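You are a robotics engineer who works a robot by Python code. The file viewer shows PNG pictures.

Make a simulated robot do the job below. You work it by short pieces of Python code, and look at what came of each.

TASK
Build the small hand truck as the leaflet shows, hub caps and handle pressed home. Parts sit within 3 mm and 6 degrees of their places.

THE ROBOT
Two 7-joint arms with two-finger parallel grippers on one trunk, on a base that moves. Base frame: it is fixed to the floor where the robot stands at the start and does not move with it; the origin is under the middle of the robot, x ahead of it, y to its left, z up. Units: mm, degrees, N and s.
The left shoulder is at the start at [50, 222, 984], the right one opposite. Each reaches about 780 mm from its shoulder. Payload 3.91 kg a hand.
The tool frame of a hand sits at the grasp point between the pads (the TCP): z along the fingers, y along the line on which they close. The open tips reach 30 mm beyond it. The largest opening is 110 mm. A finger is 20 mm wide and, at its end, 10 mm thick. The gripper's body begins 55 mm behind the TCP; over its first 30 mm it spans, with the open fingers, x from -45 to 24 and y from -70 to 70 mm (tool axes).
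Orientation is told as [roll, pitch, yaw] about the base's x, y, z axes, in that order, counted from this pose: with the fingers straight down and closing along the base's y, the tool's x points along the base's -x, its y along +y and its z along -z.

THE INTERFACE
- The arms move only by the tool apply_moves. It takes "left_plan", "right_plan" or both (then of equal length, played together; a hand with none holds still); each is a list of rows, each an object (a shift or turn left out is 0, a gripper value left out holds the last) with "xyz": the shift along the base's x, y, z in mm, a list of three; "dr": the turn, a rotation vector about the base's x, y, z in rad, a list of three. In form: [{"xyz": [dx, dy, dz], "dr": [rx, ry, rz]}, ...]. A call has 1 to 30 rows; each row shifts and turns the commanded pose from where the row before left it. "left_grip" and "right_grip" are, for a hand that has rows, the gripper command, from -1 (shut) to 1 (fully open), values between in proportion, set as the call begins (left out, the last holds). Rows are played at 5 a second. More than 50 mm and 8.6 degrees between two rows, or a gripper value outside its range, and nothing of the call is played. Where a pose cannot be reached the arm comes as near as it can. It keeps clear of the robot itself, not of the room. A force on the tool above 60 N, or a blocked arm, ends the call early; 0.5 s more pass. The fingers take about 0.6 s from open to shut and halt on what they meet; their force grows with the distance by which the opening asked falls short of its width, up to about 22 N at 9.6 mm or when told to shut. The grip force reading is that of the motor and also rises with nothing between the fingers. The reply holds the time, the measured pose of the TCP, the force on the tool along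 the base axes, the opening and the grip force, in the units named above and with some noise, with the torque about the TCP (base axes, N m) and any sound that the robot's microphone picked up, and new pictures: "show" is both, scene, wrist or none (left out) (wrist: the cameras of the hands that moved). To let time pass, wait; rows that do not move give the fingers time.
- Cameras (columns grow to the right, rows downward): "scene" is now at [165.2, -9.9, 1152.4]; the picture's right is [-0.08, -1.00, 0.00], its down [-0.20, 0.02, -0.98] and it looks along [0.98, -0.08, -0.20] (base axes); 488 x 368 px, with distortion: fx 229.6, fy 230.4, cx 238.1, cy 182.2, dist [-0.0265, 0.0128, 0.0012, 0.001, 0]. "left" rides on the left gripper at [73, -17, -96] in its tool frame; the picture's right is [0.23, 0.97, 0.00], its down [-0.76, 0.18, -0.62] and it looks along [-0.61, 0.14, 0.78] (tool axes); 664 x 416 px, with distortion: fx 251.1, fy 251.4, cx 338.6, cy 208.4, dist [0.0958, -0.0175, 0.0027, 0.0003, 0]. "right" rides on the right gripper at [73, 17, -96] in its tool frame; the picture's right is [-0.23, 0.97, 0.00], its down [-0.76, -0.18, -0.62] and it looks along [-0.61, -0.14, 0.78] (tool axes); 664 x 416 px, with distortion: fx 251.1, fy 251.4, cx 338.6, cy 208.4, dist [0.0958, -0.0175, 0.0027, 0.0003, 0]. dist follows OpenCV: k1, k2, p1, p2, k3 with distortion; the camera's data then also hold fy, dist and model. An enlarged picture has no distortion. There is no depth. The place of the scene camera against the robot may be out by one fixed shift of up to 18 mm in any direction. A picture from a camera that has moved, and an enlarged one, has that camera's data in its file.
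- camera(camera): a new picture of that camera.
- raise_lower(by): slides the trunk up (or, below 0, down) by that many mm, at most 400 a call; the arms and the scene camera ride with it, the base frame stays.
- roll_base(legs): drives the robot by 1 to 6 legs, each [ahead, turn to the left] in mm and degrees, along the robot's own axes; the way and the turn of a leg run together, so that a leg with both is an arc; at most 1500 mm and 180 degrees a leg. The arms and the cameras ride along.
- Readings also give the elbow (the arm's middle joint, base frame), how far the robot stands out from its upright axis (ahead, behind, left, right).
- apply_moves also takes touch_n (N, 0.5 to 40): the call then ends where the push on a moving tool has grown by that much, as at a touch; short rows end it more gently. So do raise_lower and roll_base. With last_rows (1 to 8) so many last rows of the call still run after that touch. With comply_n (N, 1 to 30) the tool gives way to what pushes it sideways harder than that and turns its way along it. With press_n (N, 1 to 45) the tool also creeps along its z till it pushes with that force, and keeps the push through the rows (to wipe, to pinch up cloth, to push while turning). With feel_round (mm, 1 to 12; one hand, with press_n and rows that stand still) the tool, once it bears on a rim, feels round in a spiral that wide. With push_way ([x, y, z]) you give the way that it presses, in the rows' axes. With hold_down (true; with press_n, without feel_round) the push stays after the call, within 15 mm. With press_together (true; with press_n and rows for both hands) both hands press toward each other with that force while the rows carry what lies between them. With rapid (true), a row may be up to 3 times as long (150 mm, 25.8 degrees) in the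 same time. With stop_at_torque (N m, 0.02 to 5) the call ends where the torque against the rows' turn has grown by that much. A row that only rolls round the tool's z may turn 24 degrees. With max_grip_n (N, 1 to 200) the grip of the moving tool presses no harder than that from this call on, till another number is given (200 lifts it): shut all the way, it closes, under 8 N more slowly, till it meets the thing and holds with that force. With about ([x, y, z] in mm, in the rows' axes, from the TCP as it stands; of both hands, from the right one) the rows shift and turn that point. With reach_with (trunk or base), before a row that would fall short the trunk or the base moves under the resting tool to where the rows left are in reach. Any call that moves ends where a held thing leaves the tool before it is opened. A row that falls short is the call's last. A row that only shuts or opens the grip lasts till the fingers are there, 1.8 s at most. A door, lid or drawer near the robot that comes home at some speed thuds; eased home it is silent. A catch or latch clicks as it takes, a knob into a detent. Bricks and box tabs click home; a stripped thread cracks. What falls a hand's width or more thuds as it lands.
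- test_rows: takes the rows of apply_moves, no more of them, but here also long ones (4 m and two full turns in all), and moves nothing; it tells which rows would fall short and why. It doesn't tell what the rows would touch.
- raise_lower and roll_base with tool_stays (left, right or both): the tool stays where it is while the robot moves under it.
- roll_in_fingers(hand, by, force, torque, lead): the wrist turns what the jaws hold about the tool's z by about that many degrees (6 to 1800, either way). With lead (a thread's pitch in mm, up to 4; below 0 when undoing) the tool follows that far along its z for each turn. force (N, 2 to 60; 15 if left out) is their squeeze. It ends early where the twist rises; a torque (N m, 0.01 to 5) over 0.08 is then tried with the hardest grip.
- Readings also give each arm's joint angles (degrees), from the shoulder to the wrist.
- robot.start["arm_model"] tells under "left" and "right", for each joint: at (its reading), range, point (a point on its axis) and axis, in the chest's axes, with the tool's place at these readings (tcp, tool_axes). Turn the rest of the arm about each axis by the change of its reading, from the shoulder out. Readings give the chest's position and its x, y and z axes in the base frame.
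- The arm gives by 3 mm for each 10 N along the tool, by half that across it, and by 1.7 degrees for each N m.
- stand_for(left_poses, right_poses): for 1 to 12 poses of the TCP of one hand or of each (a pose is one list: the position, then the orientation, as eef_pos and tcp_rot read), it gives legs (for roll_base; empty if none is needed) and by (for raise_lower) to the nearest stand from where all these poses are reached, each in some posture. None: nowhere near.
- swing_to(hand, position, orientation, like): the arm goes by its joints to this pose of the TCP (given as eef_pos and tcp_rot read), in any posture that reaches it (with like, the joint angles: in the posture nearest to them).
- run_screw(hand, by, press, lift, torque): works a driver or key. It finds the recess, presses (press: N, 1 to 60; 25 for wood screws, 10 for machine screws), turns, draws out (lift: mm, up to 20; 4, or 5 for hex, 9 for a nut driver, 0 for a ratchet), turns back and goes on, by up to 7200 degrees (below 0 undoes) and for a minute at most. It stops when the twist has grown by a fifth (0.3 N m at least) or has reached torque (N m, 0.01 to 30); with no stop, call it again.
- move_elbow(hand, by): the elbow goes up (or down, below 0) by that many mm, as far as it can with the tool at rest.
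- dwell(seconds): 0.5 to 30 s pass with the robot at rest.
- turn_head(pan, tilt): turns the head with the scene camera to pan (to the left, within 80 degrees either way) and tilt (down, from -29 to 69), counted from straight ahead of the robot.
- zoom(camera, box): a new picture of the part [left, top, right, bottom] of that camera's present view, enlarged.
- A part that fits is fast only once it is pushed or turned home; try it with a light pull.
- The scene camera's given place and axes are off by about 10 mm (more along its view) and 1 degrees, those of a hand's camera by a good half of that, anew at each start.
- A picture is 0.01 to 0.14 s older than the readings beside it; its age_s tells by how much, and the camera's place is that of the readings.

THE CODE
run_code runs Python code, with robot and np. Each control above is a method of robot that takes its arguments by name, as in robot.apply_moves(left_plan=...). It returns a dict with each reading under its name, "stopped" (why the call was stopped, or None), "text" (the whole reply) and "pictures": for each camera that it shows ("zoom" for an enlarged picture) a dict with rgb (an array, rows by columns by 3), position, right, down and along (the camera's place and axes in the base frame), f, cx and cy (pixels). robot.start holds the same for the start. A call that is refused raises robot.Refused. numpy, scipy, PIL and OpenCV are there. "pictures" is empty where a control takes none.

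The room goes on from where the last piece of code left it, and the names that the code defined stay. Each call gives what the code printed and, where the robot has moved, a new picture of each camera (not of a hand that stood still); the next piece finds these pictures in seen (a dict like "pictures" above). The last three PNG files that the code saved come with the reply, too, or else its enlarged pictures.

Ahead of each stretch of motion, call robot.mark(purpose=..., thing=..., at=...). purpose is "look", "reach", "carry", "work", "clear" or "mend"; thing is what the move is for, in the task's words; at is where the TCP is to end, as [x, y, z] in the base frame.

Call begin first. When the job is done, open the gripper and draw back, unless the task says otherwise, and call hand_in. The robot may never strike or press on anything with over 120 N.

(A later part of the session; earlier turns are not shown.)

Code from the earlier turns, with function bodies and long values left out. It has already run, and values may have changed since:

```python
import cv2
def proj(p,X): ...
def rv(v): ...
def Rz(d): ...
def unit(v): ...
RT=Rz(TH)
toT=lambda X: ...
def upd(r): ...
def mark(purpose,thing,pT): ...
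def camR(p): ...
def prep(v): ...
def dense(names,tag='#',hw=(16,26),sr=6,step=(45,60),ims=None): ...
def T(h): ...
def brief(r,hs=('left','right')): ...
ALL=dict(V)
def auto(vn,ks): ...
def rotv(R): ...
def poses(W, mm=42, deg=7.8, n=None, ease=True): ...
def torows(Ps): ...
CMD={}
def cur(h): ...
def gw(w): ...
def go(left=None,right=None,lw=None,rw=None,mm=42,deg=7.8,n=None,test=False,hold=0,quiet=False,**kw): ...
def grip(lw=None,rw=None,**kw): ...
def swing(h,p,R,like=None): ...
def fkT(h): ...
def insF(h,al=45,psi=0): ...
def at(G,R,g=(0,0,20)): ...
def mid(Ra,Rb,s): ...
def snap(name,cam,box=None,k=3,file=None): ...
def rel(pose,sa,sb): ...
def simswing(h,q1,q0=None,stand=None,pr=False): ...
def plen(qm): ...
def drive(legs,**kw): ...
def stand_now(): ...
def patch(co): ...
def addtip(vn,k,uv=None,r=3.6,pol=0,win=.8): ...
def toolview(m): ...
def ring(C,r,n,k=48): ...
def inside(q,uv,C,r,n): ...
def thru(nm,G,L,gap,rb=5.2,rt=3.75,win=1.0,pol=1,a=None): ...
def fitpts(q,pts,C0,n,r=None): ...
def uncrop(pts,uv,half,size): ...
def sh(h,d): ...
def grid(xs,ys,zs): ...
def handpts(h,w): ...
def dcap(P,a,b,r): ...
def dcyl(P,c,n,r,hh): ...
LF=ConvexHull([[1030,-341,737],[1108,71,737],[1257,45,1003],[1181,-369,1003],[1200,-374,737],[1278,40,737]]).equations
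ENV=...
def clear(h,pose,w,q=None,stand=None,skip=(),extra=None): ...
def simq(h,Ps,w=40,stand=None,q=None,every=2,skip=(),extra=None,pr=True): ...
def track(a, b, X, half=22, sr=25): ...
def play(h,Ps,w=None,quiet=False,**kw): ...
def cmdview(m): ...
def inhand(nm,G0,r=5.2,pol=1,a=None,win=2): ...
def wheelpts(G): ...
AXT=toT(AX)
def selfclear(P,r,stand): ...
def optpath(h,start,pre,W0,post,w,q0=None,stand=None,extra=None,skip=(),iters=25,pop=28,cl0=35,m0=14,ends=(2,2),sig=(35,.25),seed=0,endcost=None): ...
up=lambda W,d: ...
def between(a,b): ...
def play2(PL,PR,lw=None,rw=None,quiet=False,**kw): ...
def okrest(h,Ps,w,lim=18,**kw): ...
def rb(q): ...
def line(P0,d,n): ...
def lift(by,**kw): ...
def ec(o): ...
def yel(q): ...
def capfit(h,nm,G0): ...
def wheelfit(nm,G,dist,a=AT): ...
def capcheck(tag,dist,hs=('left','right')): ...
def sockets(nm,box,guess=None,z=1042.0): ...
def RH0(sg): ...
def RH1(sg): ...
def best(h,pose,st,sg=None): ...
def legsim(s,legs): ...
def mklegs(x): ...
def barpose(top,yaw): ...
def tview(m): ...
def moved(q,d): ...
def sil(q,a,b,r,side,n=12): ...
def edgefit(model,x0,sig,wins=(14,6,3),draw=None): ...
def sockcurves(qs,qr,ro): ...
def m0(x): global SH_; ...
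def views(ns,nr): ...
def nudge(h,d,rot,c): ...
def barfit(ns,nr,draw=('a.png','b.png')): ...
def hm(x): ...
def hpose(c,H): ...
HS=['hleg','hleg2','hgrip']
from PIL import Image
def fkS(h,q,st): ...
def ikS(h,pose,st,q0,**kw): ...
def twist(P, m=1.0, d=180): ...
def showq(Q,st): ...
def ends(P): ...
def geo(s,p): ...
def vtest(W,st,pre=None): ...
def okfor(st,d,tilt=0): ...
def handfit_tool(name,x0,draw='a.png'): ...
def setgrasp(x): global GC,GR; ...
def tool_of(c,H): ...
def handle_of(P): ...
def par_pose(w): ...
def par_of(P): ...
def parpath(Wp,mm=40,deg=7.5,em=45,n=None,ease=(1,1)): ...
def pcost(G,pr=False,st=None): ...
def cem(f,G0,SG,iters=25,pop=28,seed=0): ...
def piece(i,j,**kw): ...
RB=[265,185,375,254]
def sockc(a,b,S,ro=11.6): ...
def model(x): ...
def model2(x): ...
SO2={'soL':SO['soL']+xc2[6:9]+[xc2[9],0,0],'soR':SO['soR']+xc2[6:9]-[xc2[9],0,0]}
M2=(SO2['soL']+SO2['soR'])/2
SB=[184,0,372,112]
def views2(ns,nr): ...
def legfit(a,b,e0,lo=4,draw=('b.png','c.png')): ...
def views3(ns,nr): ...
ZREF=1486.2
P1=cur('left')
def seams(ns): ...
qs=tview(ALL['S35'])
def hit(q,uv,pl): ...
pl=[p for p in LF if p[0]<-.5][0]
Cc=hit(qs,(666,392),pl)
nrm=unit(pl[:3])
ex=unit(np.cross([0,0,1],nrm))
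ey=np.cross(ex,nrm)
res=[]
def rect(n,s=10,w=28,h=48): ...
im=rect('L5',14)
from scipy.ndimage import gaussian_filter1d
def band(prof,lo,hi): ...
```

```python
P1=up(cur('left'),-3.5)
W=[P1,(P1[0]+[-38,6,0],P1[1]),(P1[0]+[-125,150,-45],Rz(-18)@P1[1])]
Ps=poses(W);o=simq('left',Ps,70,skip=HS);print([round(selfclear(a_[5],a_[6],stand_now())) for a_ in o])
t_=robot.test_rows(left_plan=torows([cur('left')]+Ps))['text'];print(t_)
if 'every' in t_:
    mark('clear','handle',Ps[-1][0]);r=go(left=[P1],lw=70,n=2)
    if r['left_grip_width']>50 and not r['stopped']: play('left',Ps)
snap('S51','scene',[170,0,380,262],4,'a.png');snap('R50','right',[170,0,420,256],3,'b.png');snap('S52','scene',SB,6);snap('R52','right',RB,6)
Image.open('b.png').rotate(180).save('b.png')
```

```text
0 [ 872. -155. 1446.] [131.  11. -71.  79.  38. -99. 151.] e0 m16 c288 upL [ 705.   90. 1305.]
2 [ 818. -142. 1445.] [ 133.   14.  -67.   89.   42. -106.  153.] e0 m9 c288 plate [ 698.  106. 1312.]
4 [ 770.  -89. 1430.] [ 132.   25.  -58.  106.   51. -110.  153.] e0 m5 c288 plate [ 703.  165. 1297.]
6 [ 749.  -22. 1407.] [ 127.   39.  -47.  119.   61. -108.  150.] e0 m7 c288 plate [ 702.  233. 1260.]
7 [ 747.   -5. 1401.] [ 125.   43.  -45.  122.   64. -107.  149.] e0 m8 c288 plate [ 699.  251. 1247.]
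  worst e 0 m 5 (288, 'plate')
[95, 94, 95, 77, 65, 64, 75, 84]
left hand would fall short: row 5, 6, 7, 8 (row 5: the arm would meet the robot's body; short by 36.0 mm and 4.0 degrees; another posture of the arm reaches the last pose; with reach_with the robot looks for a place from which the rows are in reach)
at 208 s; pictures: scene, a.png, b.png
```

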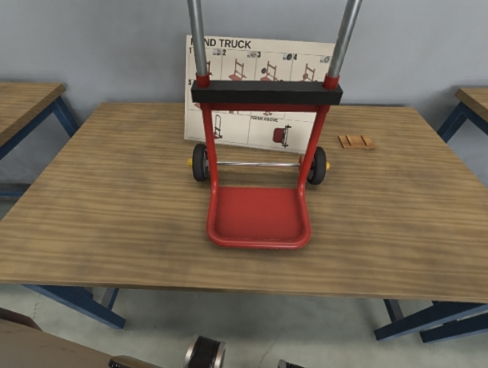

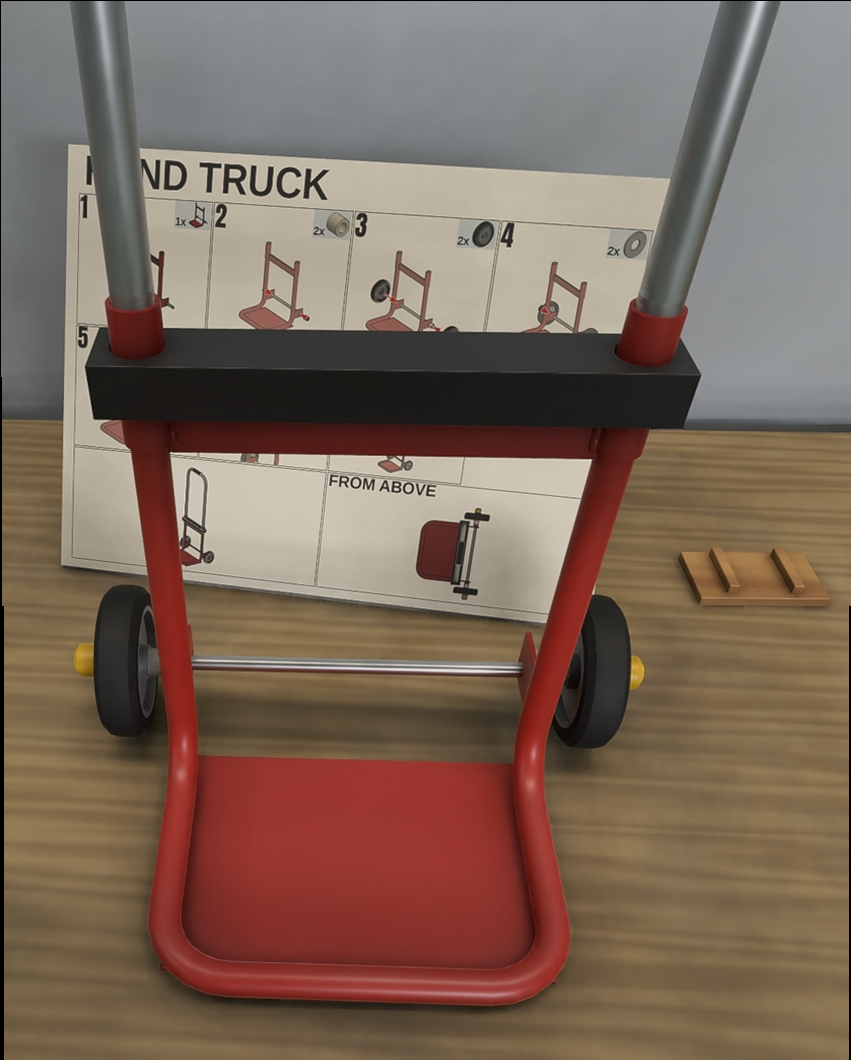

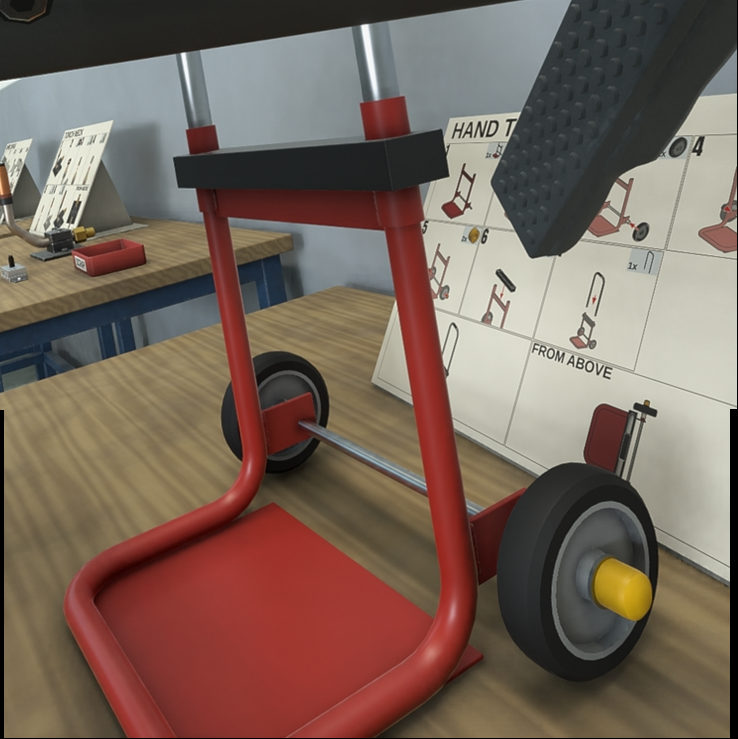

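```python
gz=M2[2]+400
ENV['hup']=lambda P:np.min([dcap(P,SO2['soL'],SO2['soL']+[0,0,370],10),dcap(P,SO2['soR'],SO2['soR']+[0,0,370],10),dcap(P,SO2['soL']+[0,-20,400],SO2['soR']+[0,20,400],12.5)],0)
W=[P1,(P1[0]+[-40,10,0],Rz(-3)@P1[1]),(P1[0]+[-72,100,-10],Rz(-20)@P1[1]),(P1[0]+[-95,230,-45],Rz(-42)@P1[1])]
Ps=poses(W);o=simq('left',Ps,70,skip=HS,every=1)
t_=robot.test_rows(left_plan=torows([cur('left')]+Ps))['text'];print(t_)
if 'every' in t_ and min(a_[3] for a_ in o[2:])>20:
    mark('clear','handle',Ps[-1][0]);r=go(left=[P1],lw=70,n=2)
    if r['left_grip_width']>50 and not r['stopped']: play('left',Ps)
    snap('S51','scene',[170,0,380,262],4,'a.png');snap('S52','scene',SB,6);snap('R52','right',RB,6)
```

```text
0 [ 872. -155. 1446.] [131.  11. -71.  79.  38. -99. 151.] e0 m16 c20 hup [ 705.   90. 1305.]
1 [ 852. -152. 1446.] [ 132.   12.  -69.   82.   40. -102.  152.] e0 m13 c22 hup [ 703.   96. 1307.]
2 [ 823. -134. 1445.] [ 132.   17.  -65.   91.   44. -103.  151.] e0 m12 c40 hup [ 704.  123. 1305.]
3 [ 810.  -97. 1441.] [ 130.   26.  -59.  100.   50. -101.  149.] e0 m14 c48 hup [ 710.  168. 1288.]
4 [ 801.  -58. 1436.] [127.  35. -53. 107.  56. -97. 145.] e0 m18 c55 hup [ 710.  211. 1265.]
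5 [ 792.  -19. 1429.] [123.  44. -46. 111.  65. -92. 139.] e0 m23 c68 hup [ 705.  252. 1238.]
6 [ 784.   19. 1419.] [118.  53. -39. 114.  74. -87. 133.] e0 m28 c91 hup [ 692.  289. 1206.]
7 [ 779.   56. 1407.] [111.  62. -32. 114.  86. -81. 124.] e0 m30 c117 hup [ 672.  323. 1174.]
8 [ 777.   75. 1401.] [107.  67. -28. 113.  92. -78. 118.] e0 m31 c130 hup [ 658.  338. 1158.]
  worst e 0 m 12 (20, 'hup')
every row is in reach
t 209.8 stopped: None chest [ 382.09 -101.35 1103.6 ]
  left [ 871.71 -155.61 1445.5 ] F [-0.15 -0.39  0.3 ] M [-0.01  0.01  0.02] w 69.5 g 0.0 q [ 131.   11.  -70.   77.   39. -100.  151.] E [ 706.   87. 1305.]
  + left joints allow a turn about the tool's z of [340.0, -60.0]
  + stops so far 2
   err [-0.31 -0.87 -0.4 ] [-0.1  1.1  0.2]
t 212.0 stopped: None chest [ 382.1  -101.25 1103.4 ]
  left [ 777.21   74.7  1399.9 ] F [-0.25  0.43 -1.1 ] M [-0.   -0.01  0.01] w 69.5 g 0.1 q [107.  66. -28. 112.  92. -80. 118.] E [ 661.  335. 1159.]
  + left joints allow a turn about the tool's z of [290.0, -50.0]
  + stops so far 2
   err [ 0.2  -0.56 -1.  ] [0.59 0.81 0.3 ]
at 212 s; pictures: scene, left, a.png
```

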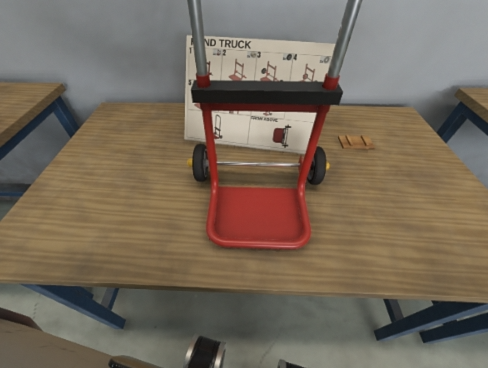

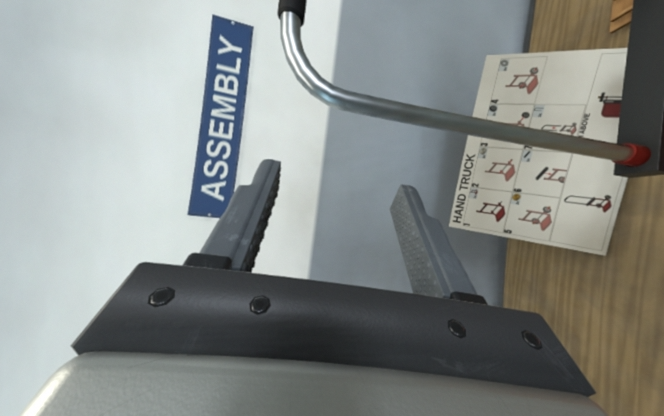

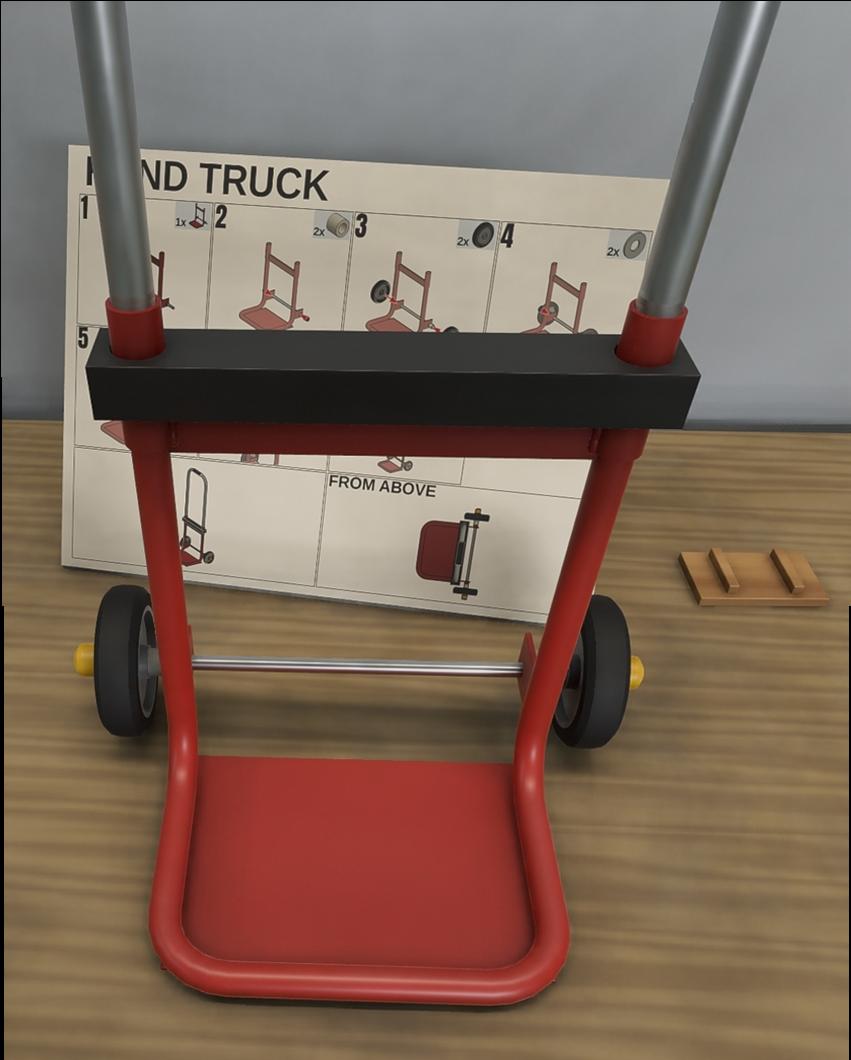

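```python
snap('L56','left',[260,0,664,208],2);ql=tview(ALL['L56'])
a,b=views3('S52','R52')
def model(x):
    R=rv(np.radians([x[2],x[3],0]));X=lambda k,h:M2+[x[0],x[1],0]+R@(SO2[k]-M2+[0,0,h]);l=moved(ql,x[4:10]);C=[]
    for sd in (1,-1):
        C.append((l,sil(l,X('soL',30),X('soL',330),9.35,sd,24)))
    C.append((l,sil(l,SO2['soL']-[0,0,18],SO2['soL']-[0,0,1],11.6,1,6)));C.append((l,sil(l,SO2['soL']-[0,0,18],SO2['soL']-[0,0,1],11.6,-1,6)))
    for k in SO2:
        for sd in (1,-1): C+=[(a,sil(a,X(k,8),X(k,112),9.35,sd,20)),(b,sil(b,X(k,4),X(k,36),9.35,sd,10))]
    return C
x=edgefit(model,np.zeros(10),np.r_[1,1,1,1,1.5,1.5,1.5,.2,.2,.2],(10,5,3),('a.png',));print(x)
snap('S53','scene',[180,135,340,196],6,'b.png');im=Image.open('b.png');im.resize((int(im.width*1.6),int(im.height*1.6)),Image.LANCZOS).save('b.png')
snap('R53','right',[170,15,280,84],6,'c.png');Image.open('c.png').rotate(180).save('c.png')
```

```text
edge med 0.21 px, n 80, >1.5px 0
cam shift [-0.2  -0.18  0.   -0.    0.   -0.   -0.18  0.05  0.   -0.   -0.    0.  ]
edge med 0.24 px, n 169, >1.5px 4
[ 0.11  0.03  0.03  0.06 -1.58  0.5   0.   -0.01  0.07 -0.02]
at 212 s; pictures: a.png, b.png, c.png
```

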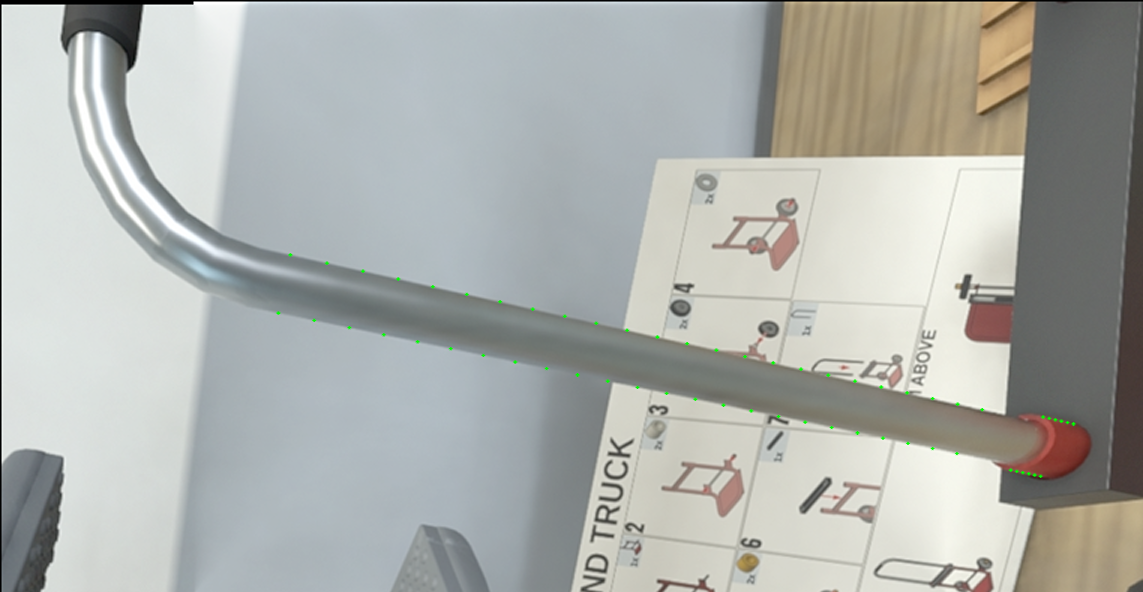

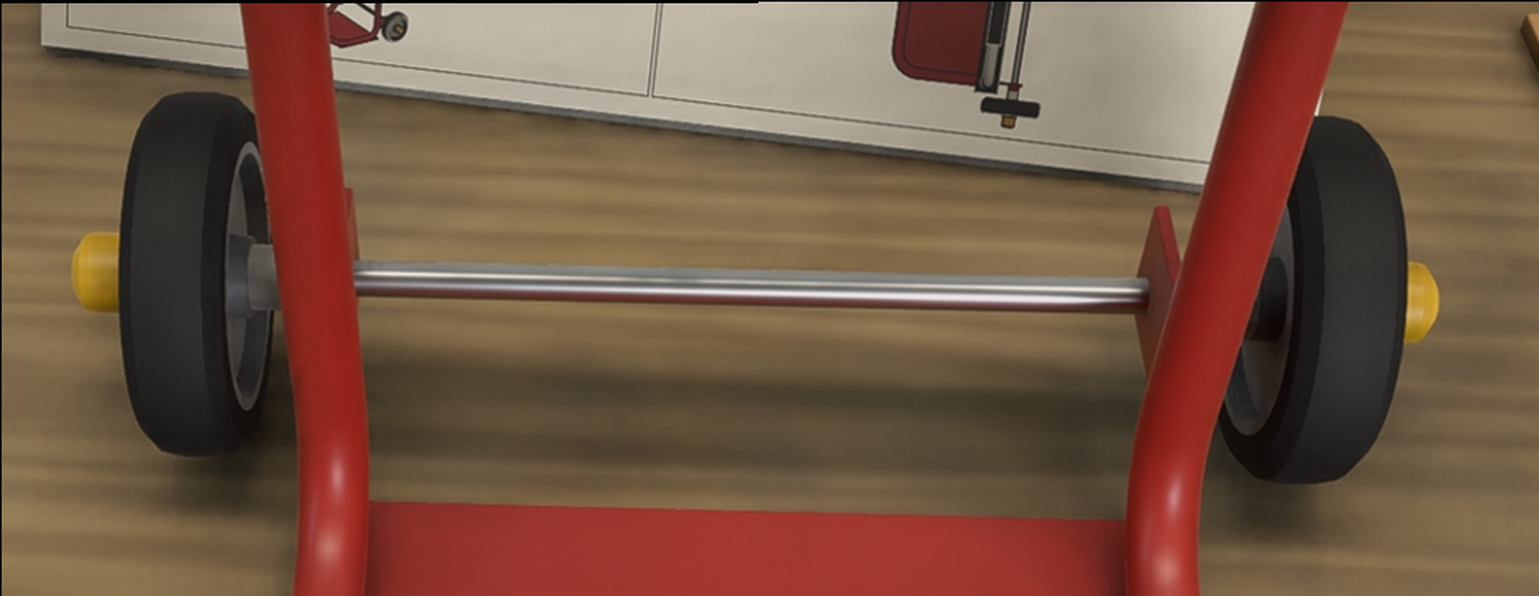

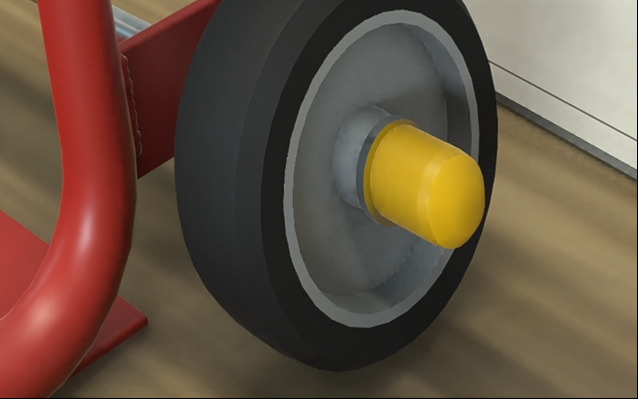

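Request:
hand_in()

```text
Handed in.
```

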